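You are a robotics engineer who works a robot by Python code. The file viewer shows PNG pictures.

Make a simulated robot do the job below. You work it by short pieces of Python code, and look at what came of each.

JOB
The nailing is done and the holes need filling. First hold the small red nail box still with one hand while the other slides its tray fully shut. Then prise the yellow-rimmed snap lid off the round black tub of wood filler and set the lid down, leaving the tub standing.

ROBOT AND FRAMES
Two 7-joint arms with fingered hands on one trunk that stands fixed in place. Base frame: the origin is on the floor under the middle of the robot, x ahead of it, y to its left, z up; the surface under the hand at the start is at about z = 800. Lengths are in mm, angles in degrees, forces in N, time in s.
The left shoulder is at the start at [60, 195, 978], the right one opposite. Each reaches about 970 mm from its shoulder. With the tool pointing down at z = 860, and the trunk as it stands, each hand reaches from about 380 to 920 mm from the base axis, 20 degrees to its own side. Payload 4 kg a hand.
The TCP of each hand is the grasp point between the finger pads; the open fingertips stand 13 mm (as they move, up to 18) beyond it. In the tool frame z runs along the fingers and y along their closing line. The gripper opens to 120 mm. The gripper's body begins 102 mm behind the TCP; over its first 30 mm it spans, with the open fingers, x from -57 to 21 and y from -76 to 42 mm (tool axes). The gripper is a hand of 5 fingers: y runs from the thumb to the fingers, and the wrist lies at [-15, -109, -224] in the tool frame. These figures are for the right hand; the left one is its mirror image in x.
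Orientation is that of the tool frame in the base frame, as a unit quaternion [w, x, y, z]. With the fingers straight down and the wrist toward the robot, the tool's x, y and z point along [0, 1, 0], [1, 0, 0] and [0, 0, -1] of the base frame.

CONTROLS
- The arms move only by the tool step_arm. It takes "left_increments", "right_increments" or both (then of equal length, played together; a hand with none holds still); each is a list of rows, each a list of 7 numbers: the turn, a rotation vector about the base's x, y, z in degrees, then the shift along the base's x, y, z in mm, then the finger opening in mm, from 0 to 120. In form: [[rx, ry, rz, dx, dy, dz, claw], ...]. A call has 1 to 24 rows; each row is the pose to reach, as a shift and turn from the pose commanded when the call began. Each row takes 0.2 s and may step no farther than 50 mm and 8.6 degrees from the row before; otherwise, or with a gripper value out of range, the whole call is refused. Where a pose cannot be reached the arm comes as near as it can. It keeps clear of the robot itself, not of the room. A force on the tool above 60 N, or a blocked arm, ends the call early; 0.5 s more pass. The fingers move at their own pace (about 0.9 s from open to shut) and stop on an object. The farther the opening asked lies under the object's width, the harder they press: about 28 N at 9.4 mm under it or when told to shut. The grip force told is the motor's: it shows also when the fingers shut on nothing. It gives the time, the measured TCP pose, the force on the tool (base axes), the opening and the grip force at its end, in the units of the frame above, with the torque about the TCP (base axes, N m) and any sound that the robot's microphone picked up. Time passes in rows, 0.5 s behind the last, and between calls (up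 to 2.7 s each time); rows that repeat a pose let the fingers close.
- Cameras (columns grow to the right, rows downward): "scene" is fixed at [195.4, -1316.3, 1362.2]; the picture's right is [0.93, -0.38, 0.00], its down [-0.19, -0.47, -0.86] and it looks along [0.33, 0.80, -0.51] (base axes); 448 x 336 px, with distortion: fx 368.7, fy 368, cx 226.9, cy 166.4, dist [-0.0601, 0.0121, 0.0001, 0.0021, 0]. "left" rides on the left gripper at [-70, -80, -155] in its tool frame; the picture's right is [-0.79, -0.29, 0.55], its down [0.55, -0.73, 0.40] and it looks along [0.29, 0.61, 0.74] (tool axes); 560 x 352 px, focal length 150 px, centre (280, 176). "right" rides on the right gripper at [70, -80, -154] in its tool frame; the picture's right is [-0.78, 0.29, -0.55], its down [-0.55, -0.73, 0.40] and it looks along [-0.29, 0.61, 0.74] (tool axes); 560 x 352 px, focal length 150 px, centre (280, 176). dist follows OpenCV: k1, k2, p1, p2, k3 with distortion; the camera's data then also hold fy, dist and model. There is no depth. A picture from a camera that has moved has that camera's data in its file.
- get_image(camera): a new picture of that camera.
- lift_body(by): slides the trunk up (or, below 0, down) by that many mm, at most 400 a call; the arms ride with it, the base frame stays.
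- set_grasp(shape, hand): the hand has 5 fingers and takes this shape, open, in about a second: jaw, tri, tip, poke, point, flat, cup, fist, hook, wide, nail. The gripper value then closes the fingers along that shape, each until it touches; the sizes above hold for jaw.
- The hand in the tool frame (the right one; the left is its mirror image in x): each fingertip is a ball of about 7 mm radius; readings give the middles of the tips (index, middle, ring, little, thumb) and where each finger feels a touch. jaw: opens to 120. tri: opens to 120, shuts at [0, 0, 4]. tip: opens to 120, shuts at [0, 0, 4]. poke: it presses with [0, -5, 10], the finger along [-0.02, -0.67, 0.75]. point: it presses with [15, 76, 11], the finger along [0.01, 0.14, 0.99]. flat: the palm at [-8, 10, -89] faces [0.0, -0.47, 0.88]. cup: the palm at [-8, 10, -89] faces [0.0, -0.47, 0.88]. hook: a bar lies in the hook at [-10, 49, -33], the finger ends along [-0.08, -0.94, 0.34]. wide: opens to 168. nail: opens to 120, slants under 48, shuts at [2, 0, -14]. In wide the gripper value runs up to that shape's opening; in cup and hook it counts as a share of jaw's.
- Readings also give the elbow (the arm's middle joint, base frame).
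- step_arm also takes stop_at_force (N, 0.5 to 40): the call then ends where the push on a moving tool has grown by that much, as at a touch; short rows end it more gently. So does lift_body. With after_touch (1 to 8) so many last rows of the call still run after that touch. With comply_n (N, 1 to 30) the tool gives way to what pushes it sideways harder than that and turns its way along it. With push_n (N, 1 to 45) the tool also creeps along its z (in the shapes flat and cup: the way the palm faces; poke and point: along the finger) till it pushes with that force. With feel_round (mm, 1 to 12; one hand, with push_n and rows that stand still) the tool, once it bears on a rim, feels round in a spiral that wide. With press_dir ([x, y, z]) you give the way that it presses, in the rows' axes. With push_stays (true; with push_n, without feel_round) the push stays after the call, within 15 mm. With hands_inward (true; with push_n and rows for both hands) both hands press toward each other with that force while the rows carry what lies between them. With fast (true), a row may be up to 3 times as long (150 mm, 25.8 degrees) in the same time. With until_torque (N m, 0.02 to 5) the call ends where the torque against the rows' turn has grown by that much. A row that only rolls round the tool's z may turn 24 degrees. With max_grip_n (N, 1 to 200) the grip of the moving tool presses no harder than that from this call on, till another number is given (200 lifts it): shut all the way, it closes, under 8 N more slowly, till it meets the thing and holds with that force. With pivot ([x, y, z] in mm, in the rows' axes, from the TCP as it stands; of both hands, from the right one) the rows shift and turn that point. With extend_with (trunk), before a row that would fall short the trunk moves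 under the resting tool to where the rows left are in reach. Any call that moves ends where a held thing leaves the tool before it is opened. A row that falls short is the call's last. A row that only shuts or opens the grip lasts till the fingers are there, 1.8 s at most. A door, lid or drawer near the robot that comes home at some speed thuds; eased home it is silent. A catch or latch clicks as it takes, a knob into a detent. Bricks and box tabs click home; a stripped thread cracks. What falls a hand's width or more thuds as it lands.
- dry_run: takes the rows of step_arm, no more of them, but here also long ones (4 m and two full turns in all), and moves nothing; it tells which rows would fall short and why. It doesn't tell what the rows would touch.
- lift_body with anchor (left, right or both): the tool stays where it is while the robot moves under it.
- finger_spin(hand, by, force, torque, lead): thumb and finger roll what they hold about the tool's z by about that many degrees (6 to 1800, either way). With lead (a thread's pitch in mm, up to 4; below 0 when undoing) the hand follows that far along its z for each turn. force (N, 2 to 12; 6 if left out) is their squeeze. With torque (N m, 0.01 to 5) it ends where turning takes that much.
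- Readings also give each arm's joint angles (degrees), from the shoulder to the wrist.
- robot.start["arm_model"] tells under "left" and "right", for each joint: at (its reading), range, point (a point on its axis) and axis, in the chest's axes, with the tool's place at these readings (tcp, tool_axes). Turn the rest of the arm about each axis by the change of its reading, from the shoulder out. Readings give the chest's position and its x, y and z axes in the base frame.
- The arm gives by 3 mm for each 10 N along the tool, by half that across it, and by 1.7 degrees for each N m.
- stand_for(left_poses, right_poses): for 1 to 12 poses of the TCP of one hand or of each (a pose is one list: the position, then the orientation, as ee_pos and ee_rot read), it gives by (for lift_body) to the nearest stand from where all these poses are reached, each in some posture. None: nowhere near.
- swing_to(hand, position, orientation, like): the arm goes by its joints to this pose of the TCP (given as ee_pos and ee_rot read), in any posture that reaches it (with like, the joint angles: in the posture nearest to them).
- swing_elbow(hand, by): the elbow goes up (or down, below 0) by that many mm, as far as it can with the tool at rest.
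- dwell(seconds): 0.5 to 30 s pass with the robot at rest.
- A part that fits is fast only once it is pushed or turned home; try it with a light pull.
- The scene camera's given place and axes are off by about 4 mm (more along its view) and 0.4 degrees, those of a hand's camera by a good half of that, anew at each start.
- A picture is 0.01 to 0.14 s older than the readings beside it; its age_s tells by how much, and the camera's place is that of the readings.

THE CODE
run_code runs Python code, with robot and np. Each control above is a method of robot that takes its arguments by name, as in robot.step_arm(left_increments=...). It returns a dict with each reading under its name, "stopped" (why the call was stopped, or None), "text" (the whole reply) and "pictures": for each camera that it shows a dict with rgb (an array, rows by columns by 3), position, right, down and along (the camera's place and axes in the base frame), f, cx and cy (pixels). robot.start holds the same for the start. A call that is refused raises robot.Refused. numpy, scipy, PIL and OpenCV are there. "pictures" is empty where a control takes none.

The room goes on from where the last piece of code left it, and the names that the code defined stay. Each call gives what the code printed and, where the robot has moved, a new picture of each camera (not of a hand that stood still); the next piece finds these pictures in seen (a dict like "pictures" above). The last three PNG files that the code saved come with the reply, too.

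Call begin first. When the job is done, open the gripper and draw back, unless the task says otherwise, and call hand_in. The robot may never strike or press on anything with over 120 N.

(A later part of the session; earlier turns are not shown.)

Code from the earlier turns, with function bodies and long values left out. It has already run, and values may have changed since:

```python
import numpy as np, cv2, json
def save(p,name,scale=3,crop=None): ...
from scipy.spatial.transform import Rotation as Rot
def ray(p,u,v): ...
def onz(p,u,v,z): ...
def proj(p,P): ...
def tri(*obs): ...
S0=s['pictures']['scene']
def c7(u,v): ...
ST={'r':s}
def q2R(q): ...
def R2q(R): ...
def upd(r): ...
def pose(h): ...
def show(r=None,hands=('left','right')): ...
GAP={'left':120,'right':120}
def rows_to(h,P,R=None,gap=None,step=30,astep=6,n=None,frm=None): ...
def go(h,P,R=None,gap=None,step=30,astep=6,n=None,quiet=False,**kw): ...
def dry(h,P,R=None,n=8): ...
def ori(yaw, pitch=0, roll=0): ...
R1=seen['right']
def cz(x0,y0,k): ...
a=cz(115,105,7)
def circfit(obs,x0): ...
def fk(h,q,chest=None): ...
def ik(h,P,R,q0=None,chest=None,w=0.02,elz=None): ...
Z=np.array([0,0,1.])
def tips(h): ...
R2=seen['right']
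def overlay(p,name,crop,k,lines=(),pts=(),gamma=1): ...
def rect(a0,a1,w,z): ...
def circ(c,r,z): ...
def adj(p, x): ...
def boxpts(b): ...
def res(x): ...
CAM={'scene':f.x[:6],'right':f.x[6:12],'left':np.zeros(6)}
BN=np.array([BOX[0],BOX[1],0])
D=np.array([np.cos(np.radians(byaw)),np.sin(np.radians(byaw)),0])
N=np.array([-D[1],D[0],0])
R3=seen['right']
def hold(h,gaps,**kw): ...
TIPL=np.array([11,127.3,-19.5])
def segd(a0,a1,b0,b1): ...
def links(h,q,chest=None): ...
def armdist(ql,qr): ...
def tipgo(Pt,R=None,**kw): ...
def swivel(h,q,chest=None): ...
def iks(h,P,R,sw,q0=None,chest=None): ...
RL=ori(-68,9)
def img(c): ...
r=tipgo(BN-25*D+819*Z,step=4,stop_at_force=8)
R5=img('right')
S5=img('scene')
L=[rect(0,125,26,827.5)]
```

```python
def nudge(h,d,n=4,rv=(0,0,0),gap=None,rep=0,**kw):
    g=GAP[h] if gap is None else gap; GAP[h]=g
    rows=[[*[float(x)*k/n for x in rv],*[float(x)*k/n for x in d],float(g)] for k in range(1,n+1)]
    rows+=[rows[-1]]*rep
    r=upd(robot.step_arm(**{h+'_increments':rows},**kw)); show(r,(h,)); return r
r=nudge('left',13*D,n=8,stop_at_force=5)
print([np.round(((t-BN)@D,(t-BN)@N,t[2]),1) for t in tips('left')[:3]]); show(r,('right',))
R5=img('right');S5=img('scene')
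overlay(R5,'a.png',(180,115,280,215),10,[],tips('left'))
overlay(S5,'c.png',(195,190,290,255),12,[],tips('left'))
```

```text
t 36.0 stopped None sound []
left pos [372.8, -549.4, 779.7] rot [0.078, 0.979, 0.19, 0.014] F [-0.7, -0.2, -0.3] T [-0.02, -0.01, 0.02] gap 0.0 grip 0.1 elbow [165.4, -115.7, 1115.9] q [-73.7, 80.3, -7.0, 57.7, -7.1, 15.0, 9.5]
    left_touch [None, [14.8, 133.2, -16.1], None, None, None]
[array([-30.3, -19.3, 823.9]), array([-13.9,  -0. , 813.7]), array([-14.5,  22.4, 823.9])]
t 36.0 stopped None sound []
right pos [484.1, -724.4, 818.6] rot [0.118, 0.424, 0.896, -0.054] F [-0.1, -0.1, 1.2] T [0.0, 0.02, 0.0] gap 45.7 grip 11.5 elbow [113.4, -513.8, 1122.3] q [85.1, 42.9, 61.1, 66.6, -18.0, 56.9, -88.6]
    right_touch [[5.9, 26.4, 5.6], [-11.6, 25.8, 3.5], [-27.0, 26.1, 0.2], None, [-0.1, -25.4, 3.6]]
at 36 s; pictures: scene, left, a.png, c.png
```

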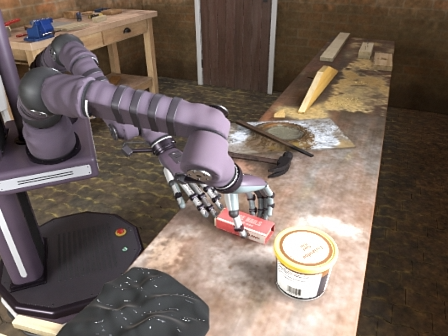

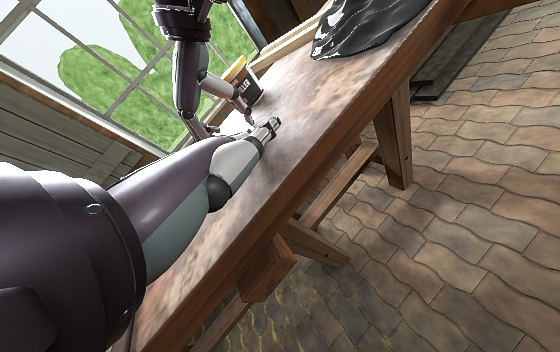

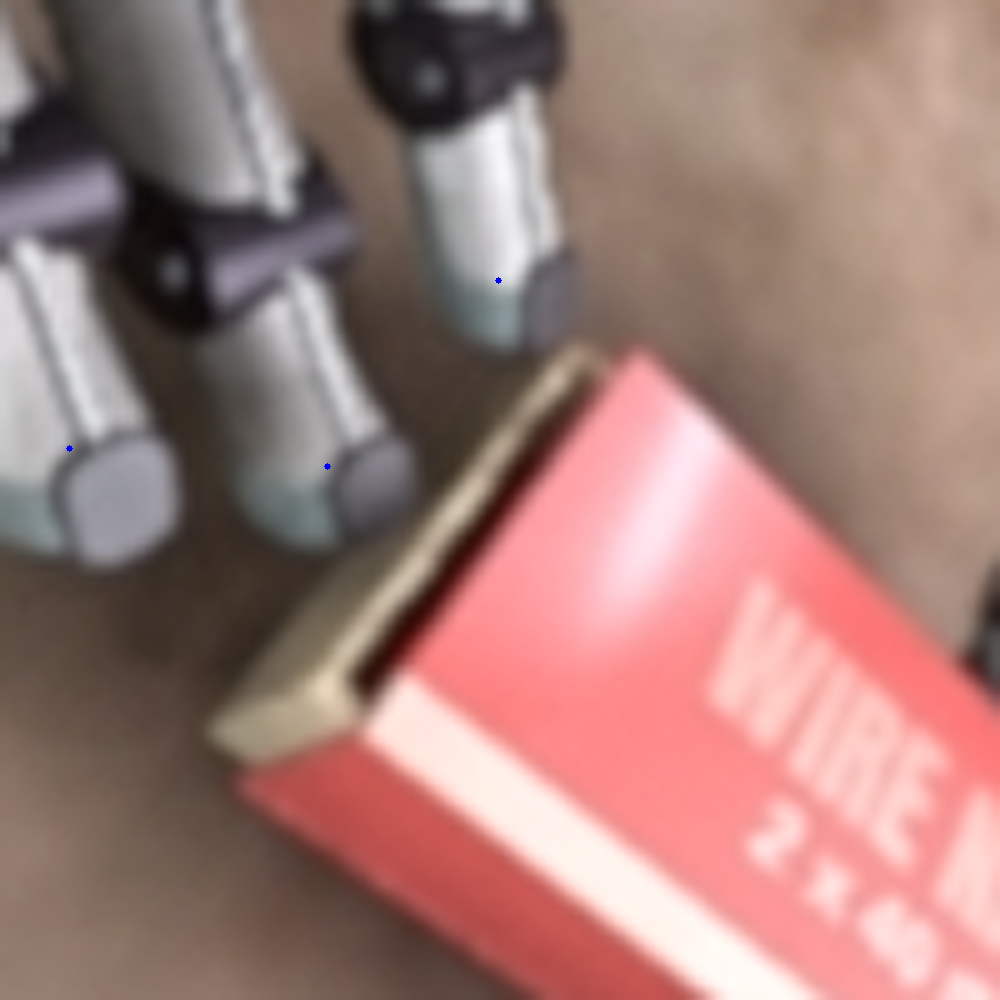

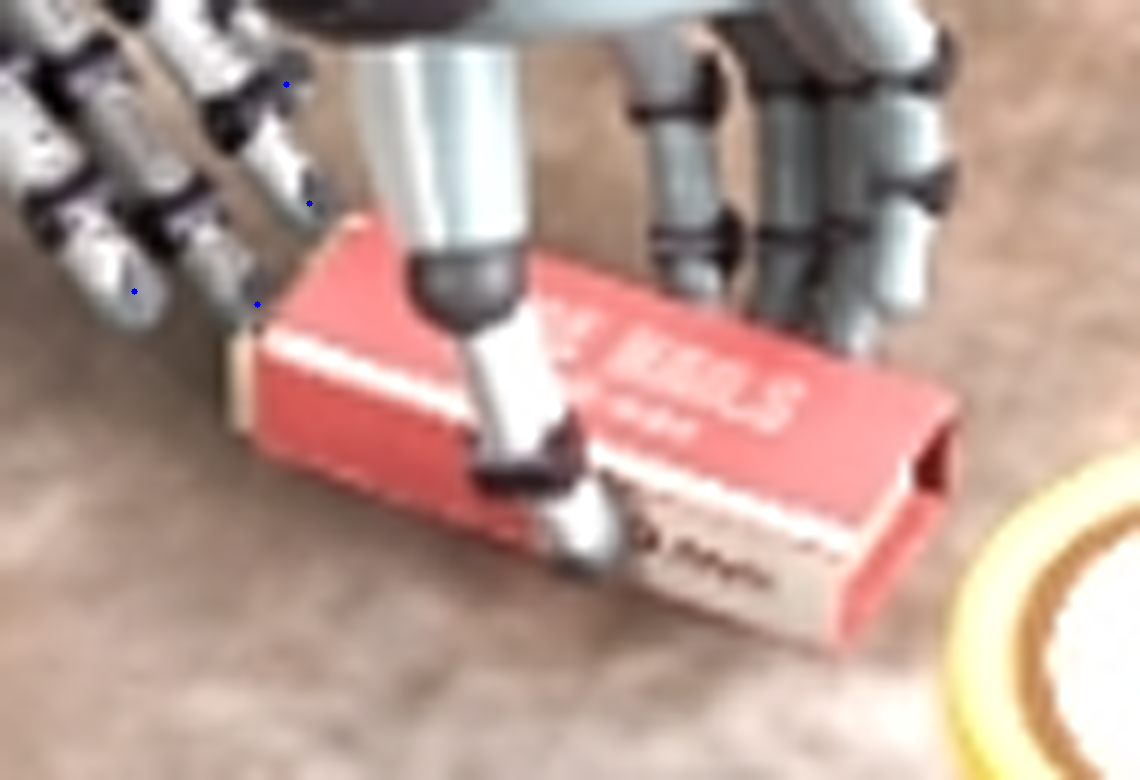

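```python
r=nudge('left',5.5*D,n=6,rep=2,stop_at_force=4)
print([np.round(((t-BN)@D,(t-BN)@N,t[2]),1) for t in tips('left')[:3]]); show(r,('right',))
R5=img('right');S5=img('scene')
overlay(R5,'a.png',(180,115,280,215),10,[],tips('left'))
overlay(S5,'c.png',(195,190,290,255),12,[],tips('left'))
```

```text
t 38.1 stopped stopped in row 8 (left hand): the force on the tool changed by as much as was asked; the commanded pose now lies on the row's line, as far along as the tool got sound []
left pos [377.0, -554.8, 780.6] rot [0.083, 0.979, 0.187, 0.016] F [-1.8, 1.6, 1.3] T [-0.17, -0.15, -0.13] gap 0.0 grip 0.1 elbow [168.1, -115.6, 1112.2] q [-73.3, 80.8, -6.6, 56.6, -7.4, 15.0, 9.3]
    left_mean force [-3.59, 3.59, 1.32]
    left_touch [None, [14.5, 136.3, -19.3], None, None, None]
[array([-24.2, -20. , 825.9]), array([ -5.6,  -2.5, 823.2]), array([ -8.2,  21.6, 826.1])]
t 38.1 stopped stopped in row 8 (left hand): the force on the tool changed by as much as was asked; the commanded pose now lies on the row's line, as far along as the tool got sound []
right pos [484.6, -724.9, 818.6] rot [0.119, 0.424, 0.896, -0.054] F [2.1, -2.3, 0.9] T [0.03, -0.02, 0.02] gap 45.4 grip 11.5 elbow [115.6, -512.5, 1122.6] q [85.1, 43.0, 61.1, 66.4, -18.0, 57.0, -88.7]
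    right_mean force [2.33, -3.35, 0.25]
    right_touch [[6.4, 25.8, 5.2], [-10.8, 25.6, 4.5], [-27.0, 26.2, 0.4], None, [-0.2, -25.3, 3.5]]
at 38 s; pictures: scene, left, a.png, c.png
```

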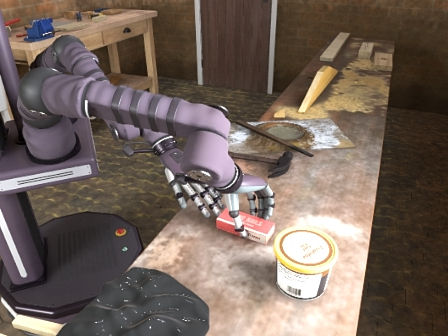

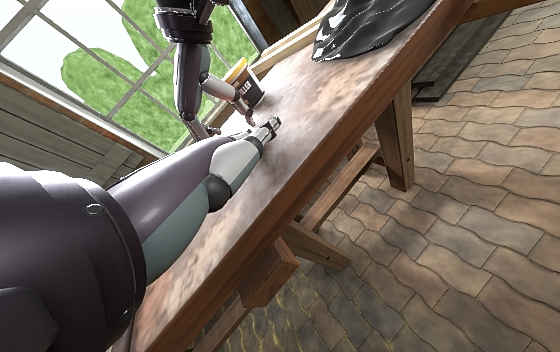

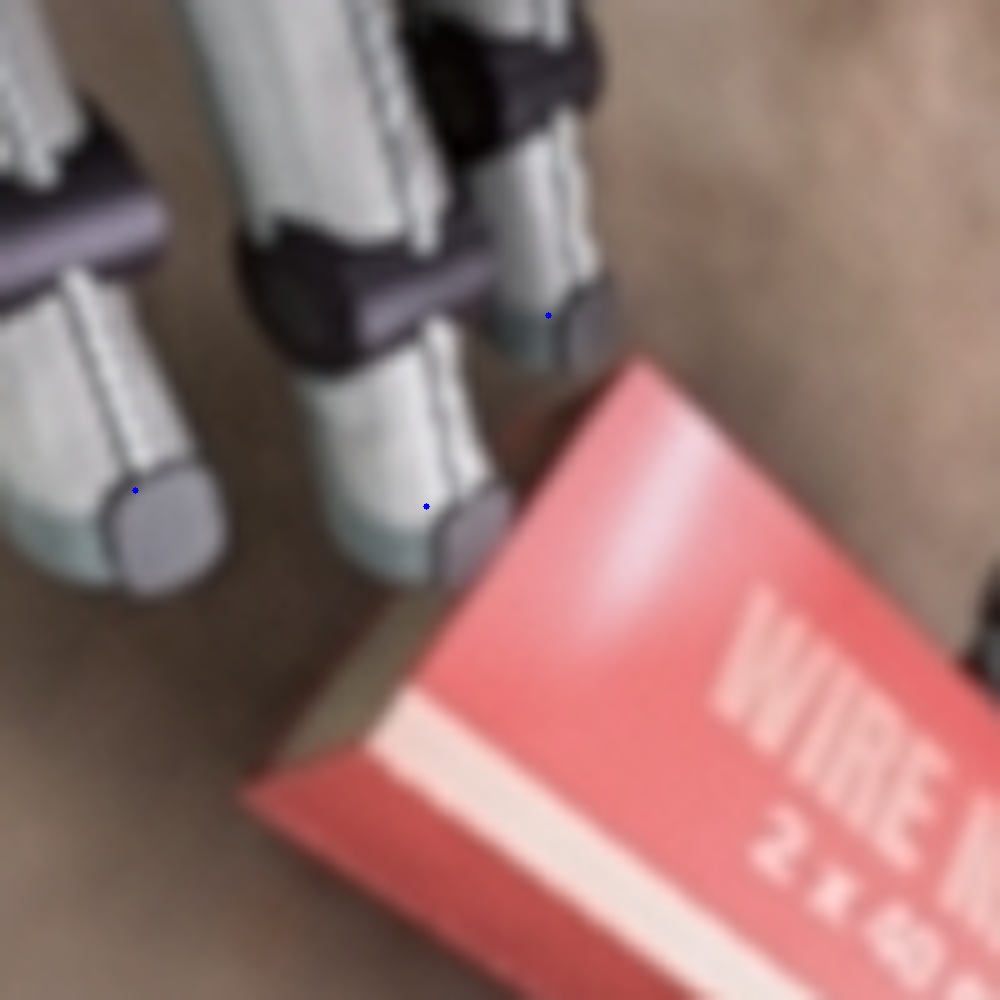

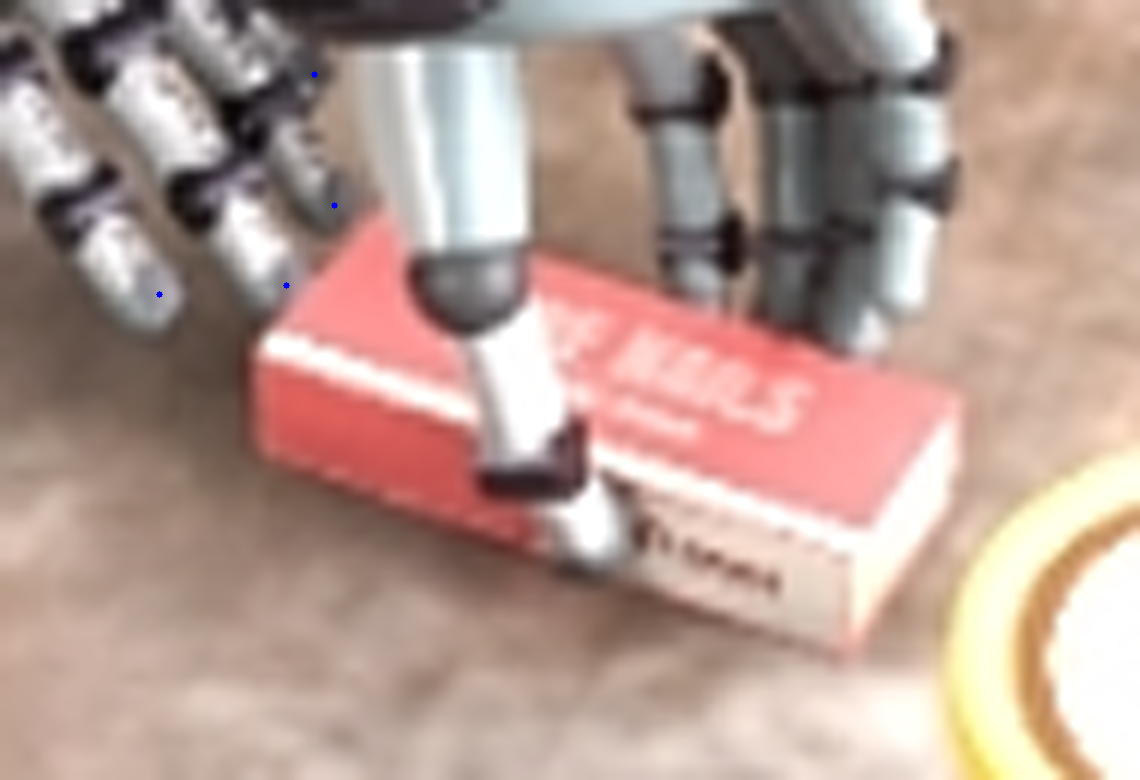

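```python
r=nudge('left',-22*D+4*N,n=5)
r=nudge('left',30*N+35*Z,n=4)
R6=img('right');S6=img('scene')
overlay(R6,'a.png',(180,115,280,215),10,[],[])
overlay(S6,'c.png',(195,190,290,255),12,[],[])
```

```text
t 39.5 stopped None sound []
left pos [365.3, -534.1, 781.1] rot [0.082, 0.978, 0.189, 0.015] F [-0.1, -0.2, 0.4] T [0.01, -0.03, 0.02] gap 0.0 grip 0.1 elbow [157.7, -108.5, 1136.0] q [-75.0, 76.9, -8.2, 64.7, -5.6, 11.2, 9.2]
t 40.6 stopped None sound []
left pos [389.1, -513.5, 815.6] rot [0.081, 0.979, 0.189, 0.015] F [-0.5, -0.7, 0.5] T [-0.01, -0.02, 0.0] gap 0.0 grip 0.0 elbow [172.2, -84.3, 1160.0] q [-71.6, 71.7, -6.1, 67.4, -6.4, 13.3, 5.9]
at 41 s; pictures: scene, left, a.png, c.png
```

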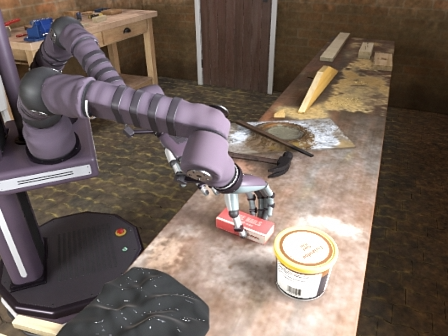

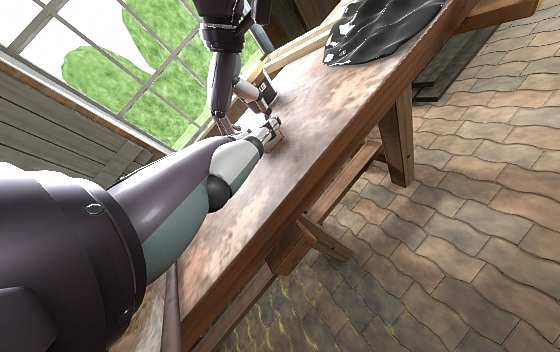

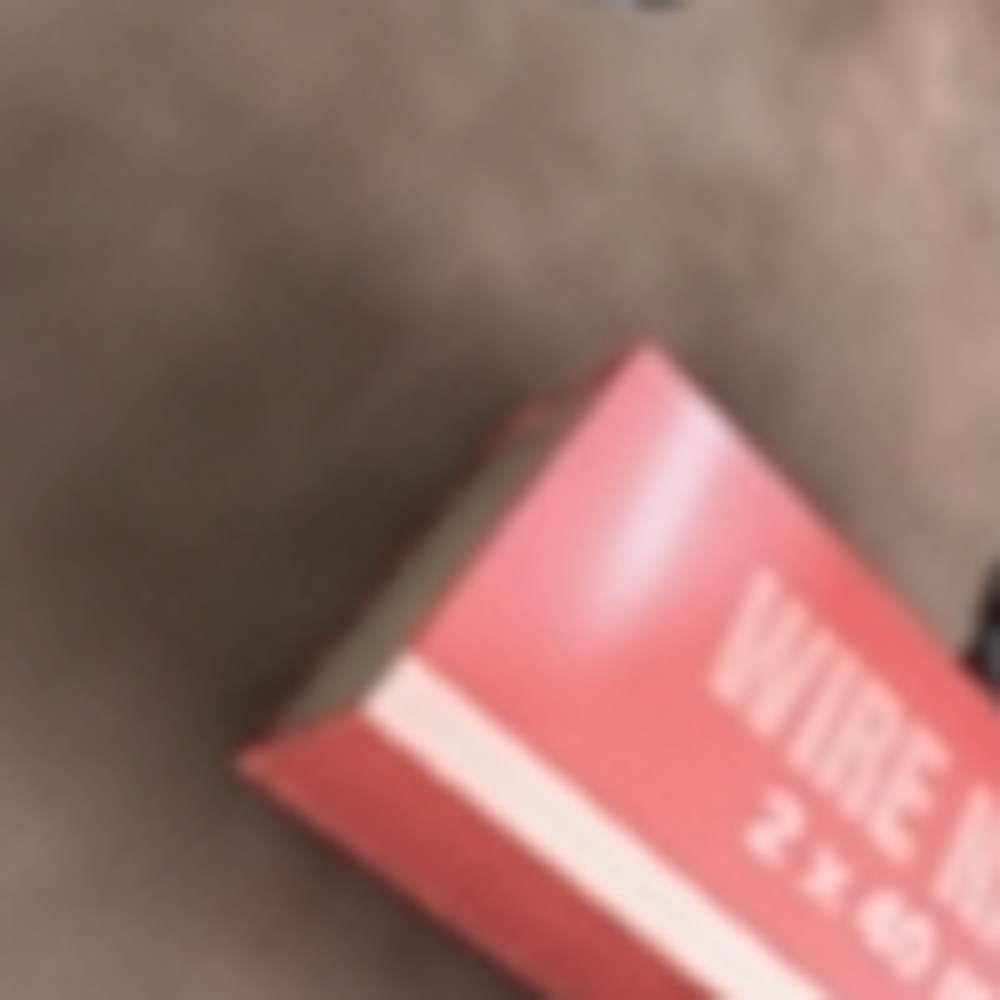

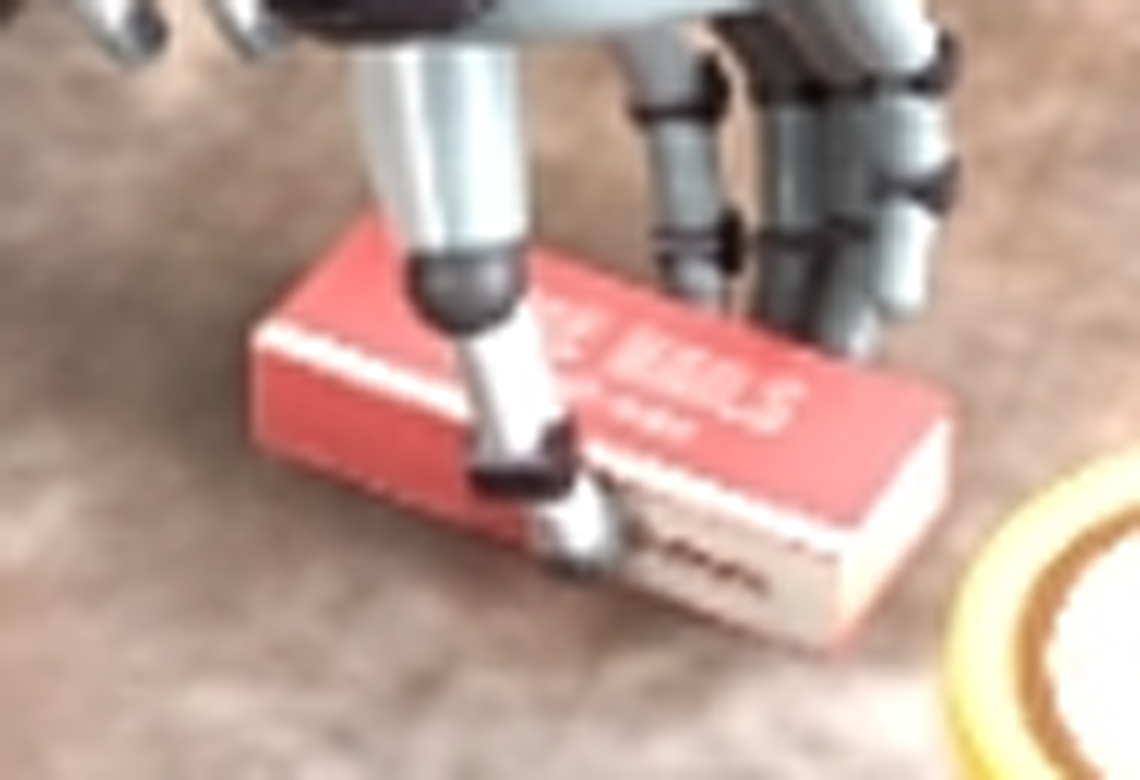

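```python
r=tipgo([490,-470,980],step=25)
r=hold('right',[52,60,70,80,80])
r=nudge('right',[0,0,130],n=7)
R7=img('right');S7=img('scene')
overlay(R7,'a.png',(150,150,350,352),5,[rect(0,125,26,827.5)],[])
overlay(S7,'c.png',(180,180,360,310),7,[rect(0,125,26,827.5)],[])
```

```text
t 43.0 stopped None sound []
left pos [432.9, -360.9, 940.5] rot [0.076, 0.979, 0.19, 0.015] F [-0.1, 0.0, 0.5] T [0.03, -0.02, -0.01] gap 0.0 grip 0.0 elbow [195.3, 54.0, 1274.3] q [-60.6, 43.6, -0.7, 90.5, -5.6, 17.9, -5.9]
t 45.1 stopped None sound []
right pos [484.4, -724.9, 818.2] rot [0.119, 0.423, 0.897, -0.054] F [-0.2, -0.9, 0.1] T [0.01, -0.01, 0.0] gap 79.2 grip 0.0 elbow [117.9, -510.9, 1122.6] q [85.1, 43.1, 61.1, 66.3, -18.0, 57.1, -88.7]
    right_mean force [0.05, 0.21, 0.38]
t 47.0 stopped None sound []
right pos [485.6, -726.0, 947.4] rot [0.119, 0.423, 0.897, -0.054] F [-0.9, 0.1, 0.2] T [0.01, 0.01, 0.0] gap 79.2 grip 0.0 elbow [125.9, -490.6, 1159.4] q [81.0, 36.3, 63.4, 54.8, -16.4, 71.3, -84.0]
at 47 s; pictures: scene, right, left, a.png, c.png
```

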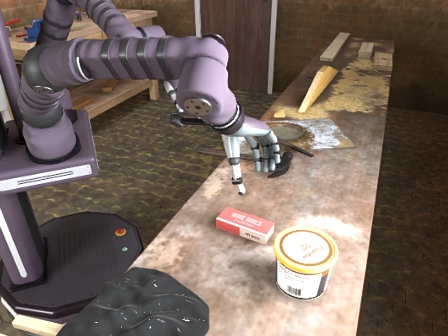

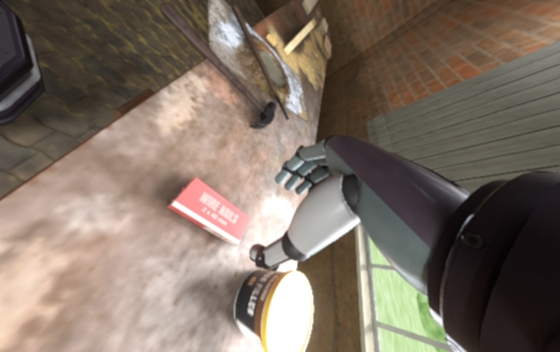

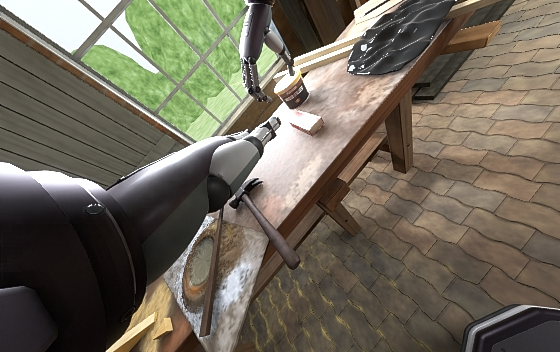

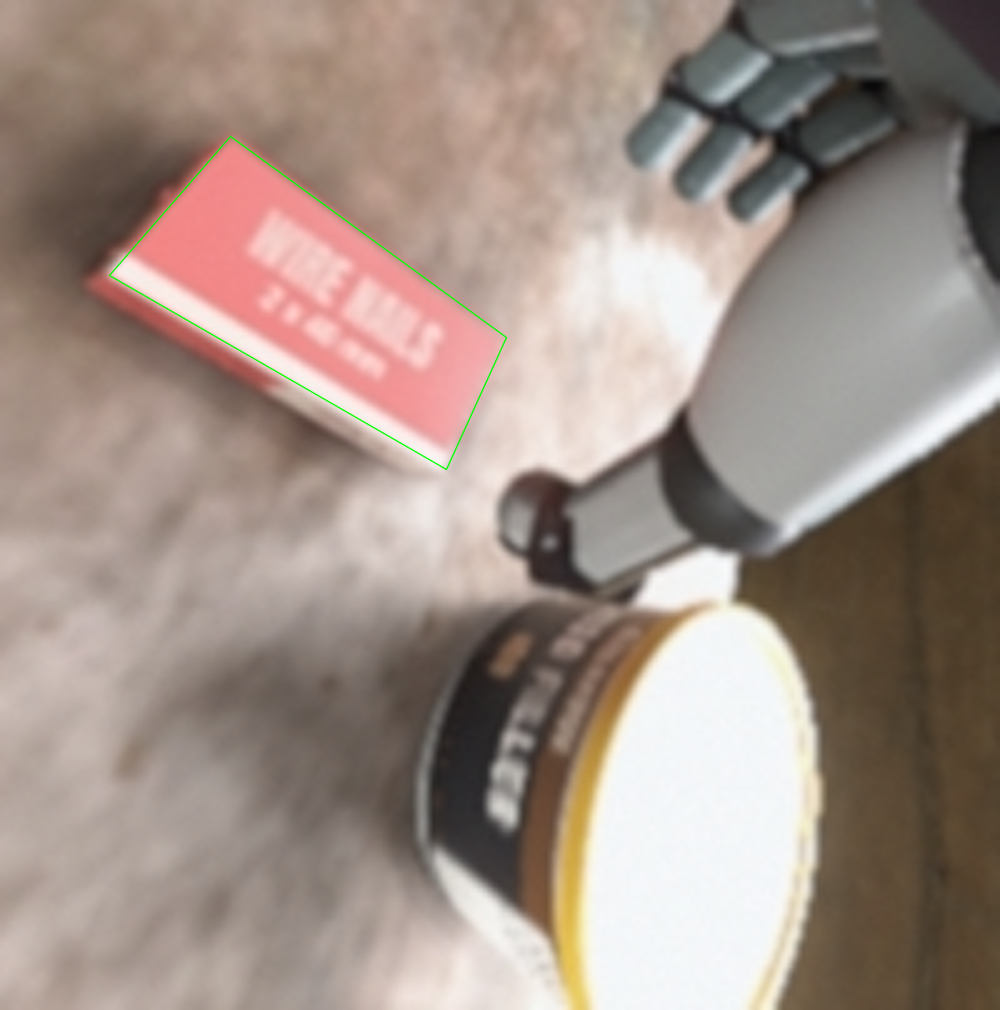

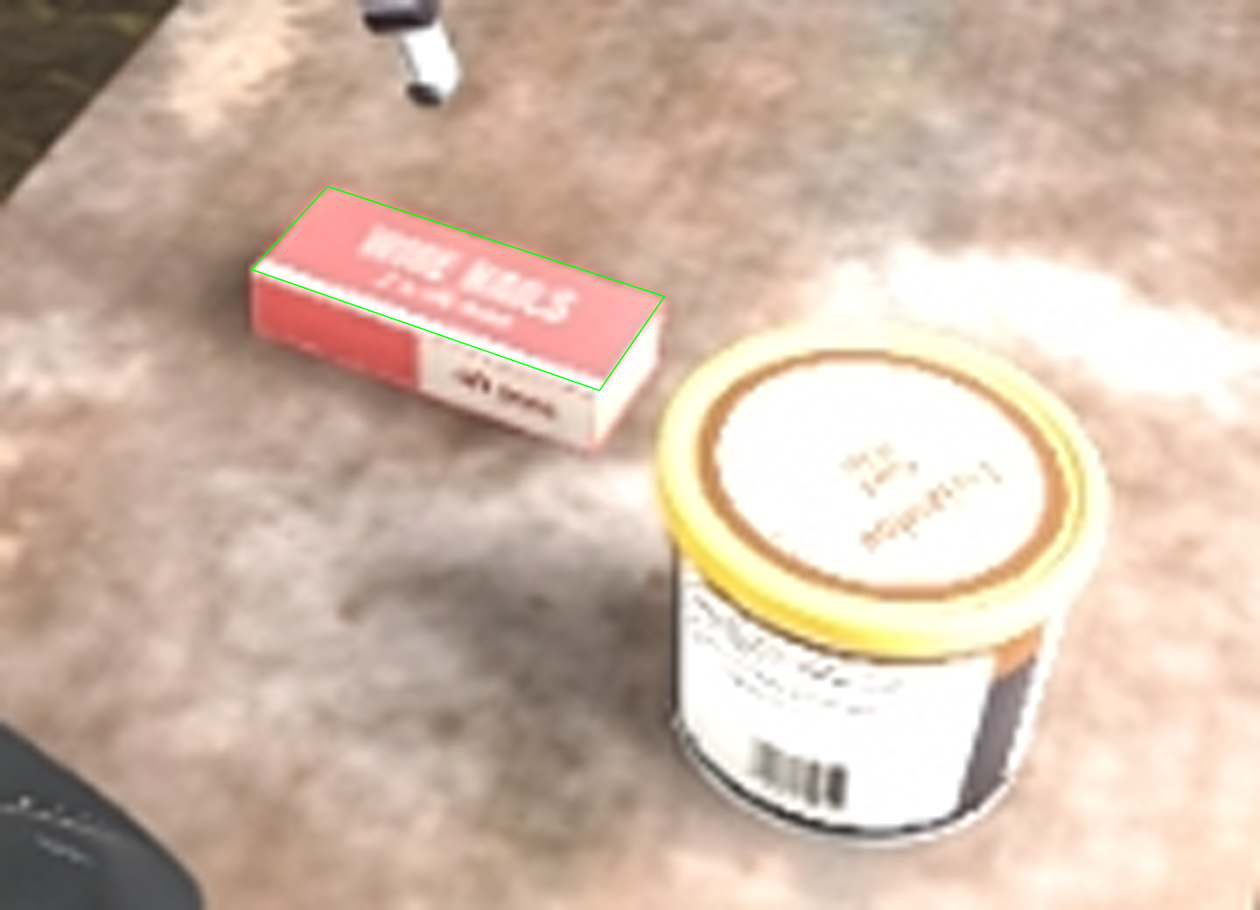

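```python
S0a=adj(S0,CAM['scene']);R1a=adj(R1,CAM['right']);R2a=adj(R2,CAM['right']);R3a=adj(R3,CAM['right'])
b9=cz(230,255,9); b5=cz(150,150,5)
print('lidtop',circfit([(S0a,[c7(*p) for p in [(657,450),(700,365),(850,322),(1000,360),(1108,495)]]),(R1a,[a(*p) for p in [(890,115),(955,92),(1060,140),(1137,260)]]),(R2a,[b9(*p) for p in [(800,212),(690,290),(625,470),(590,700),(585,860),(900,270),(975,480),(997,700)]]),(R7,[b5(*p) for p in [(720,603),(640,670),(590,800),(580,940),(800,690),(820,810),(800,930)]])],[514,-903,893,58]))
print('skirtbot',circfit([(S0a,[c7(*p) for p in [(680,548),(740,603),(830,643),(920,660),(1010,640)]]),(R2a,[b9(*p) for p in [(690,250),(620,335),(560,490),(528,680),(528,860)]]),(R7,[b5(*p) for p in [(660,620),(600,700),(565,800),(555,900),(570,990)]])],[514,-903,883,58]))
print('base',circfit([(S0a,[c7(*p) for p in [(672,720),(720,790),(800,832),(890,845),(980,815),(1022,765)]]),(R1a,[a(*p) for p in [(815,320),(835,380),(890,425),(945,440),(995,425)]]),(R2a,[b9(*p) for p in [(290,260),(220,370),(175,520),(172,650),(195,750)]]),(R7,[b5(*p) for p in [(490,630),(445,690),(417,780),(420,850)]])],[514,-903,800,50]))
T=[514,-903]
L=[circ(T,58,894),circ(T,58,884),circ(T,49,801),circ(T,54.5,880)]
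overlay(R3a,'a.png',(280,265,420,352),9,L)
overlay(R7,'b.png',(225,255,335,352),9,L)
overlay(S7,'c.png',(260,215,350,310),10,L)
```

```text
lidtop (array([ 515.8, -901. ,  893. ,   58.5]), array([0.3, 0.1, 0.5, 0.6, 0.5, 0.4, 1.2, 0.5, 0.3, 0.1, 1.6, 0.4, 0.7, 1.2, 0.5, 0. , 0.9, 0.5, 0.1, 0.4, 0. , 1.3, 0.4, 0.1]))
skirtbot (array([ 516. , -902. ,  882.4,   57.5]), array([0.7, 0.2, 0.1, 0.5, 0.2, 0.4, 0.4, 0.4, 0.2, 1.3, 0.1, 0.2, 0.6, 0.4, 0.6]))
base (array([ 514.5, -901.4,  801.7,   49.2]), array([0.1, 0.2, 0.5, 0.2, 0. , 0.6, 0.3, 0.3, 0.6, 0.4, 0.1, 0.1, 0.6, 0.7, 0.1, 0.6, 0.9, 0.1, 0.5, 0.6]))
at 47 s; pictures: a.png, b.png, c.png
```

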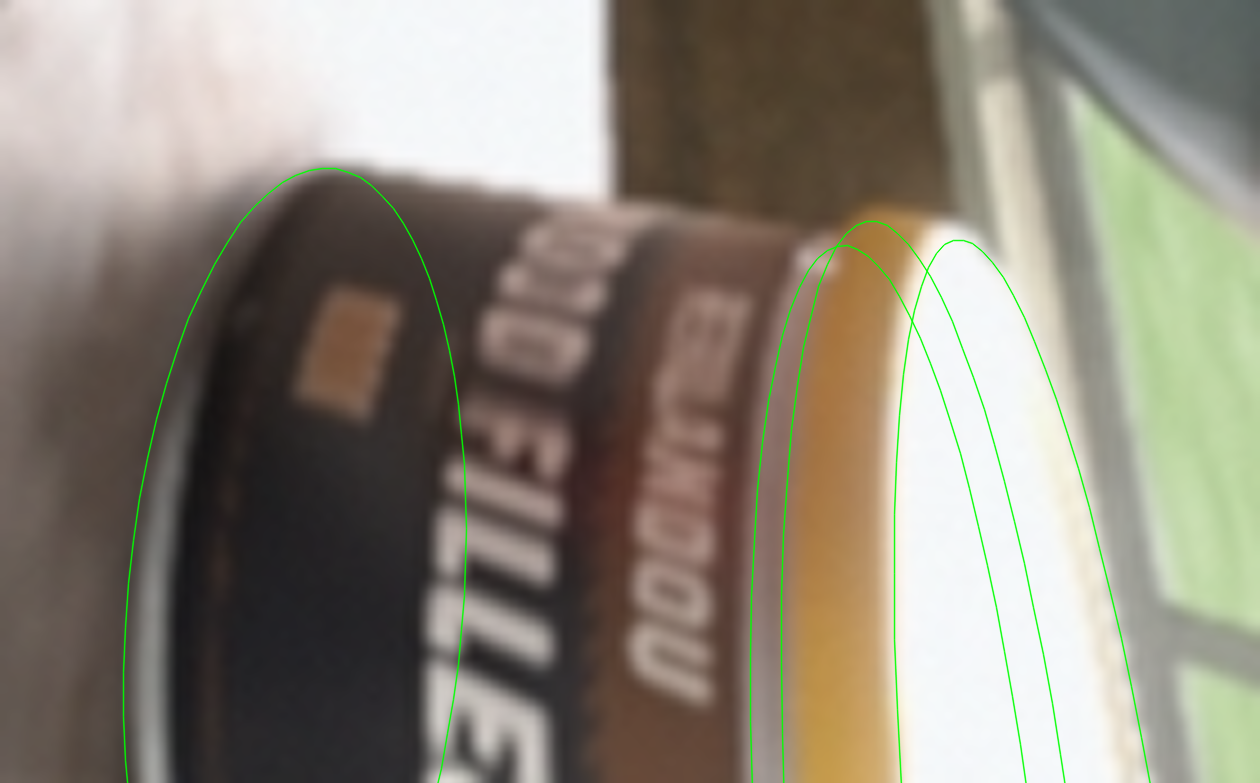

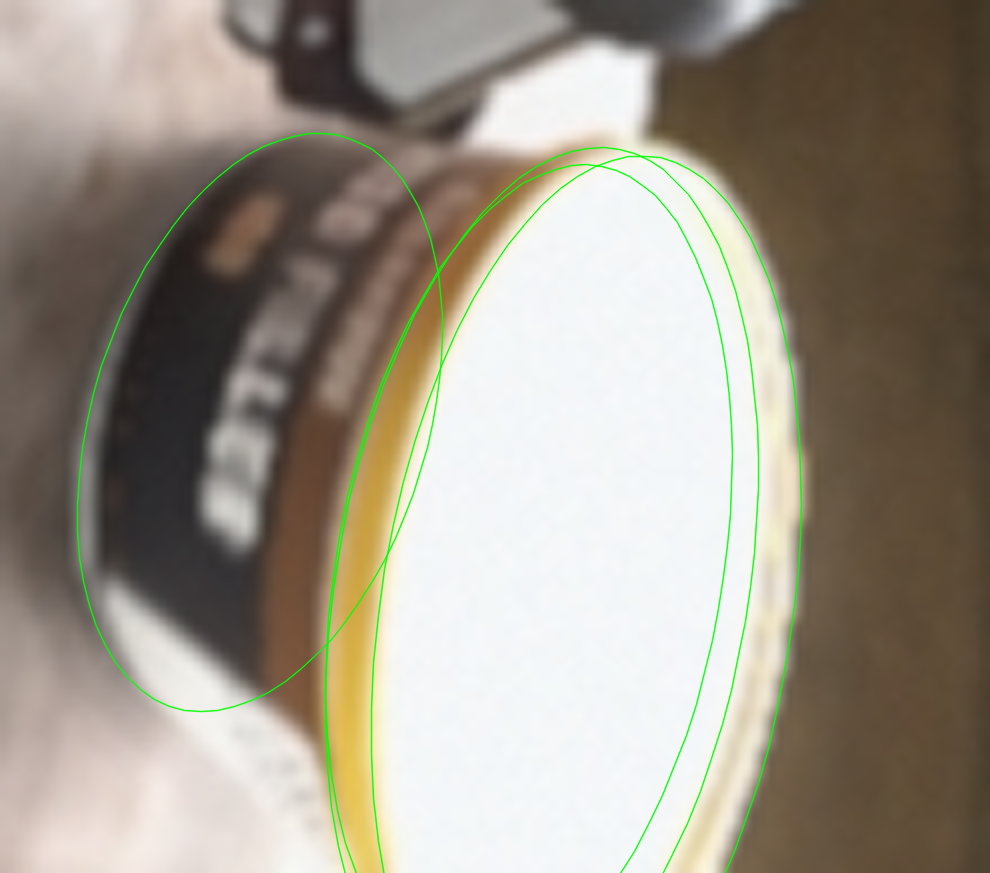

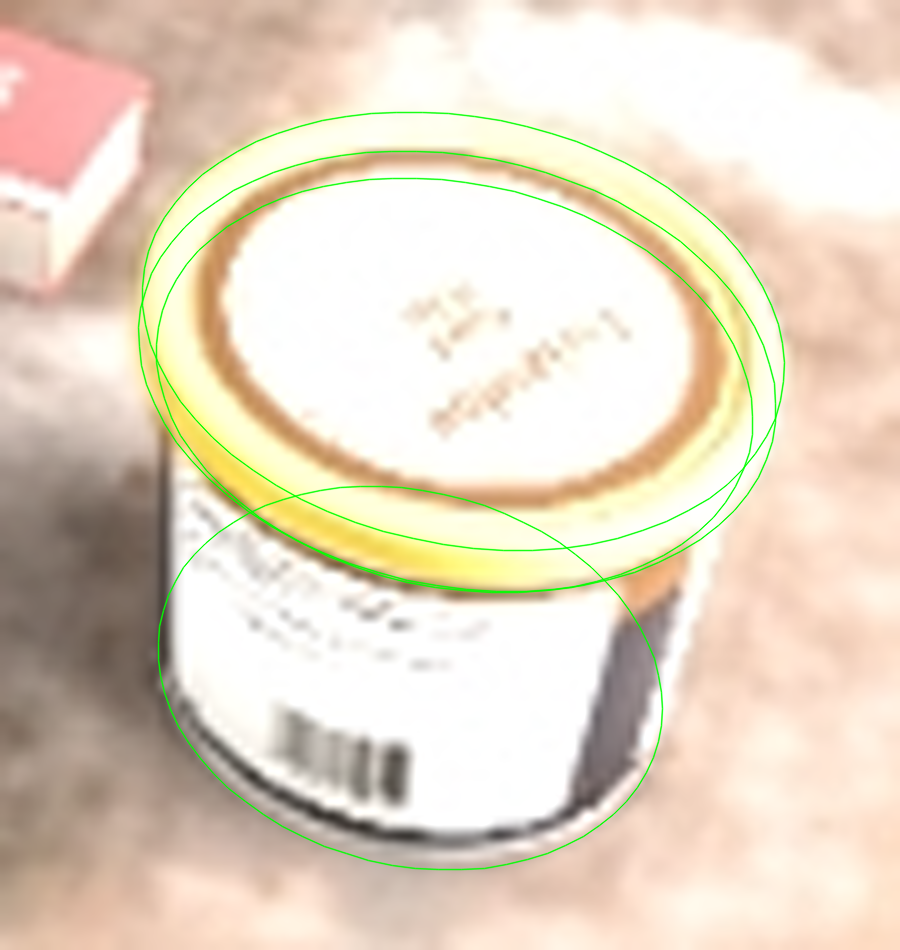

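```python
TUB0=np.array([515.5,-901.5,0])
r=go('right',[450,-720,1000],ori(-40,15),astep=5)
r=upd(robot.set_grasp(shape='wide',hand='right')); 
for g in (168,150,135,117,105):
    r=upd(robot.step_arm(right_increments=[[0,0,0,0,0,0,g]]*3)); print(g,r['right_finger_gap'],r['right_fingertips'])
GAP['right']=105
def side(h,head,dip):
    f=np.array([np.cos(np.radians(head)),np.sin(np.radians(head)),0]); l=np.array([-f[1],f[0],0])
    z=f*np.cos(np.radians(dip))-Z*np.sin(np.radians(dip)); y=l if h=='left' else -l
    return Rot.from_matrix(np.stack([np.cross(y,z),y,z],1))
for pitch in (0,5,10,15,20):
    print('top',pitch,robot.stand_for(right_poses=[[*(TUB0+893*Z),*R2q(ori(-57,pitch))]])['text'])
for head,dip in [(-31,25),(-31,40),(-31,50),(-45,25),(-15,25)]:
    R=side('right',head,dip); q,e=ik('right',TUB0+860*Z,R)
    print('side',head,dip,q,round(e,1),robot.stand_for(right_poses=[[*(TUB0+860*Z),*R2q(R)]])['text'])
```

```text
t 50.7 stopped None sound []
right pos [447.7, -717.7, 1000.6] rot [0.117, 0.899, 0.418, 0.056] F [0.3, 0.1, 0.0] T [-0.02, 0.03, 0.01] gap 79.2 grip 0.0 elbow [89.8, -353.3, 1294.5] q [80.0, 2.5, 36.9, 98.6, -23.8, 14.5, 7.4]
168 168.0 [[5.8, 91.0, -11.6], [-10.5, 90.4, -13.6], [-27.1, 91.9, -17.3], [-45.5, 92.3, -35.7], [0.0, -90.2, -16.4]]
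150 149.8 [[5.4, 82.2, -4.6], [-10.3, 82.5, -4.7], [-26.7, 83.2, -10.0], [-44.3, 83.1, -28.3], [0.1, -81.5, -7.6]]
135 136.0 [[6.5, 75.4, -0.1], [-11.2, 74.3, 1.6], [-26.8, 76.6, -4.3], [-43.7, 75.6, -22.5], [-0.1, -74.5, -3.4]]
117 112.3 [[6.1, 65.6, 5.0], [-11.2, 66.2, 5.3], [-27.2, 66.2, -0.8], [-43.5, 67.8, -16.5], [0.5, -64.7, 1.9]]
105 103.0 [[6.2, 60.2, 5.1], [-10.9, 59.9, 5.5], [-26.2, 59.4, 0.2], [-41.4, 62.4, -15.5], [0.1, -59.6, 3.1]]
top 0 by: None
top 5 by: None
top 10 by: None
top 15 by: 100.0
top 20 by: 0.0
side -31 25 [ 72.6  41.6  34.1  67.2  49.  -33.2   0.1] 0.0 by: 0.0
side -31 40 [ 80.   47.3  53.7  56.9  71.4 -41.2 -45.6] 0.0 by: 0.0
side -31 50 [ 79.1  53.6  66.3  47.3  72.6 -53.1 -66.4] 0.0 by: 0.0
side -45 25 [ 71.7  46.9  43.8  63.2  51.6 -52.7  -5.4] 0.0 by: 0.0
side -15 25 [ 70.5  39.7  23.5  68.2  22.7 -15.   26.3] 0.0 by: 0.0
at 58 s; pictures: scene, right
```

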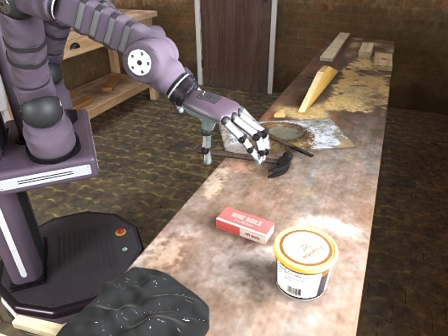

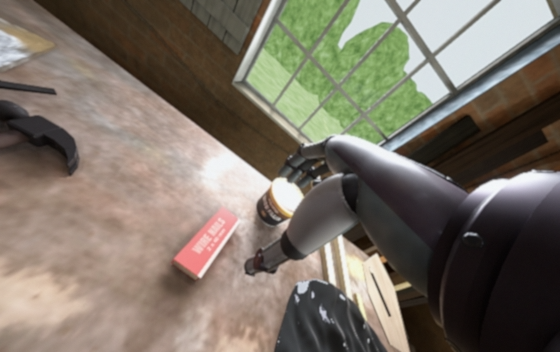

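```python
r=tipgo([620,-230,1050],R=ori(-35,15),step=25,astep=5)
RS=side('right',-31,25)
WK=np.array([503,-560,0.])
q=None
for P in [TUB0+852*Z-RS.apply([0,0,130]),TUB0+852*Z,TUB0+920*Z,(TUB0+WK)/2+920*Z,WK+920*Z,WK+852*Z,WK+852*Z-RS.apply([0,0,100])]:
    q,e=ik('right',P,RS,q0=q); print(P,q,round(e,1),fk('right',q)[2][[3,5]].round(0).tolist(),armdist(ST['r']['left_joint angles'],q))
for P in [WK+852*Z,WK+852*Z-side('right',-10,25).apply([0,0,100])]:
    q,e=ik('right',P,side('right',-10,25)); print(P,q,round(e,1),fk('right',q)[2][[3,5]].round(0).tolist())
for u,v in [(420,770),(500,668),(590,565),(670,478)]: print('edge',onz(S0a,u/3,v/3,801))
print('claw',tri((S0a,806/3,530/3),(R1a,90/3,403/3)))
print(dry('right',TUB0+852*Z-RS.apply([0,0,130])+40*Z,RS,n=20))
```

```text
t 60.5 stopped None sound []
left pos [516.0, -171.9, 1000.8] rot [0.119, 0.88, 0.456, 0.06] F [0.9, -0.4, -0.4] T [0.02, 0.01, 0.01] gap 0.0 grip 0.0 elbow [89.8, 94.7, 1316.4] q [-88.8, 32.2, -47.0, 111.3, -3.4, 8.2, 14.8]
[ 414.5 -840.8  906.9] [ 79.4  20.9  30.1  95.9  39.4 -33.8  22.8] 0.0 [[107.0, -445.0, 1224.0], [291.0, -640.0, 988.0]] {}
[ 515.5 -901.5  852. ] [ 68.8  41.4  27.6  66.9  49.1 -31.9   4.2] 0.0 [[170.0, -498.0, 1124.0], [392.0, -701.0, 933.0]] {}
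[ 515.5 -901.5  920. ] [ 69.4  35.3  28.2  65.8  61.9 -29.   -8. ] 0.0 [[158.0, -484.0, 1157.0], [392.0, -701.0, 1001.0]] {}
[ 509.2 -730.8  920. ] [ 66.3  19.7  33.3 101.6  52.1 -49.2  15. ] 0.0 [[138.0, -425.0, 1235.0], [386.0, -530.0, 1001.0]] {}
[ 503. -560.  920.] [ 56.5  13.9  40.3 122.3  59.5 -69.9  23.2] 0.0 [[142.0, -386.0, 1264.0], [380.0, -359.0, 1001.0]] {'hand-fore': 245, 'hand-hand': 245}
[ 503. -560.  852.] [ 55.3  25.   37.4 123.   51.  -77.2  30.2] 0.0 [[179.0, -424.0, 1220.0], [380.0, -359.0, 933.0]] {}
[ 425.3 -513.3  894.3] [ 55.7   9.1  39.7 139.   58.3 -75.1  36.1] 0.0 [[127.0, -365.0, 1280.0], [302.0, -312.0, 975.0]] {}
[ 503. -560.  852.] [ 71.6  19.   43.5 130.6  27.3 -58.8  34.2] 0.0 [[129.0, -424.0, 1239.0], [316.0, -417.0, 933.0]]
[ 413.7 -544.3  894.3] [ 67.7  -0.3  32.6 144.   23.4 -51.1  47.8] 7.8 [[90.0, -335.0, 1301.0], [234.0, -404.0, 980.0]]
edge [ 233.9 -716.4  801. ]
edge [ 314.9 -626.2  801. ]
edge [ 426.9 -513.2  801. ]
edge [ 553.2 -391.   801. ]
claw (array([ 632.2, -538.2,  802.7]), [2.0, 2.0])
every row is in reach
right fingertips at the last pose, as now bent (base frame): [[389.0, -896.0, 950.0], [383.0, -892.0, 934.0], [373.0, -887.0, 922.0], [355.0, -879.0, 915.0], [447.0, -791.0, 945.0]]
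at 61 s; pictures: scene, left
```

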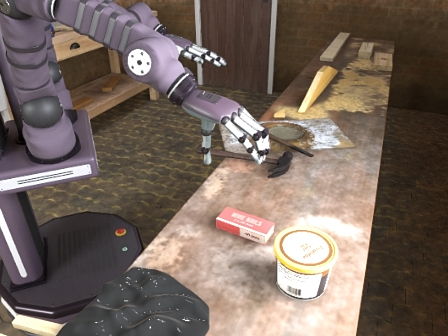

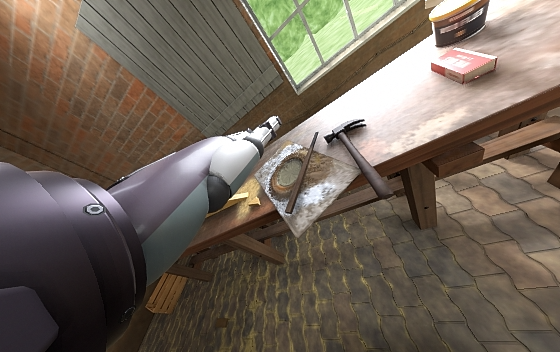

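```python
WK=np.array([508,-552,0.])
GP=TUB0+852*Z
r=go('right',GP-RS.apply([0,0,130])+50*Z,RS,gap=150,astep=5,step=20)
r=go('right',GP-RS.apply([0,0,110]),RS,gap=150,step=12)
print(tips('right'))
R8=img('right');S8=img('scene')
def tubL(c,dz=0): return [circ(c,58.3,893.5+dz),circ(c,58,883+dz),circ(c,49,801.5+dz)]
overlay(R8,'a.png',(170,80,400,310),5,tubL(TUB0),tips('right'))
```

```text
t 65.3 stopped None sound []
right pos [413.3, -839.7, 955.8] rot [0.142, 0.814, -0.226, 0.516] F [0.3, 0.5, 0.4] T [-0.01, 0.0, 0.02] gap 149.3 grip 0.1 elbow [204.3, -366.6, 1251.2] q [14.8, 21.7, -47.4, 96.6, 33.2, -20.7, 52.6]
t 67.0 stopped None sound []
right pos [431.1, -851.1, 899.0] rot [0.143, 0.812, -0.225, 0.519] F [-0.1, 0.8, 0.3] T [0.02, 0.0, 0.01] gap 149.3 grip 0.0 elbow [232.2, -389.3, 1220.3] q [23.7, 29.4, -39.1, 94.3, 28.3, -26.1, 60.6]
[[ 387.  -920.2  906.9]
 [ 381.3 -916.4  890.6]
 [ 371.2 -910.7  878.8]
 [ 350.3 -899.4  870.8]
 [ 467.7 -776.8  902.5]]
at 67 s; pictures: scene, right, a.png
```

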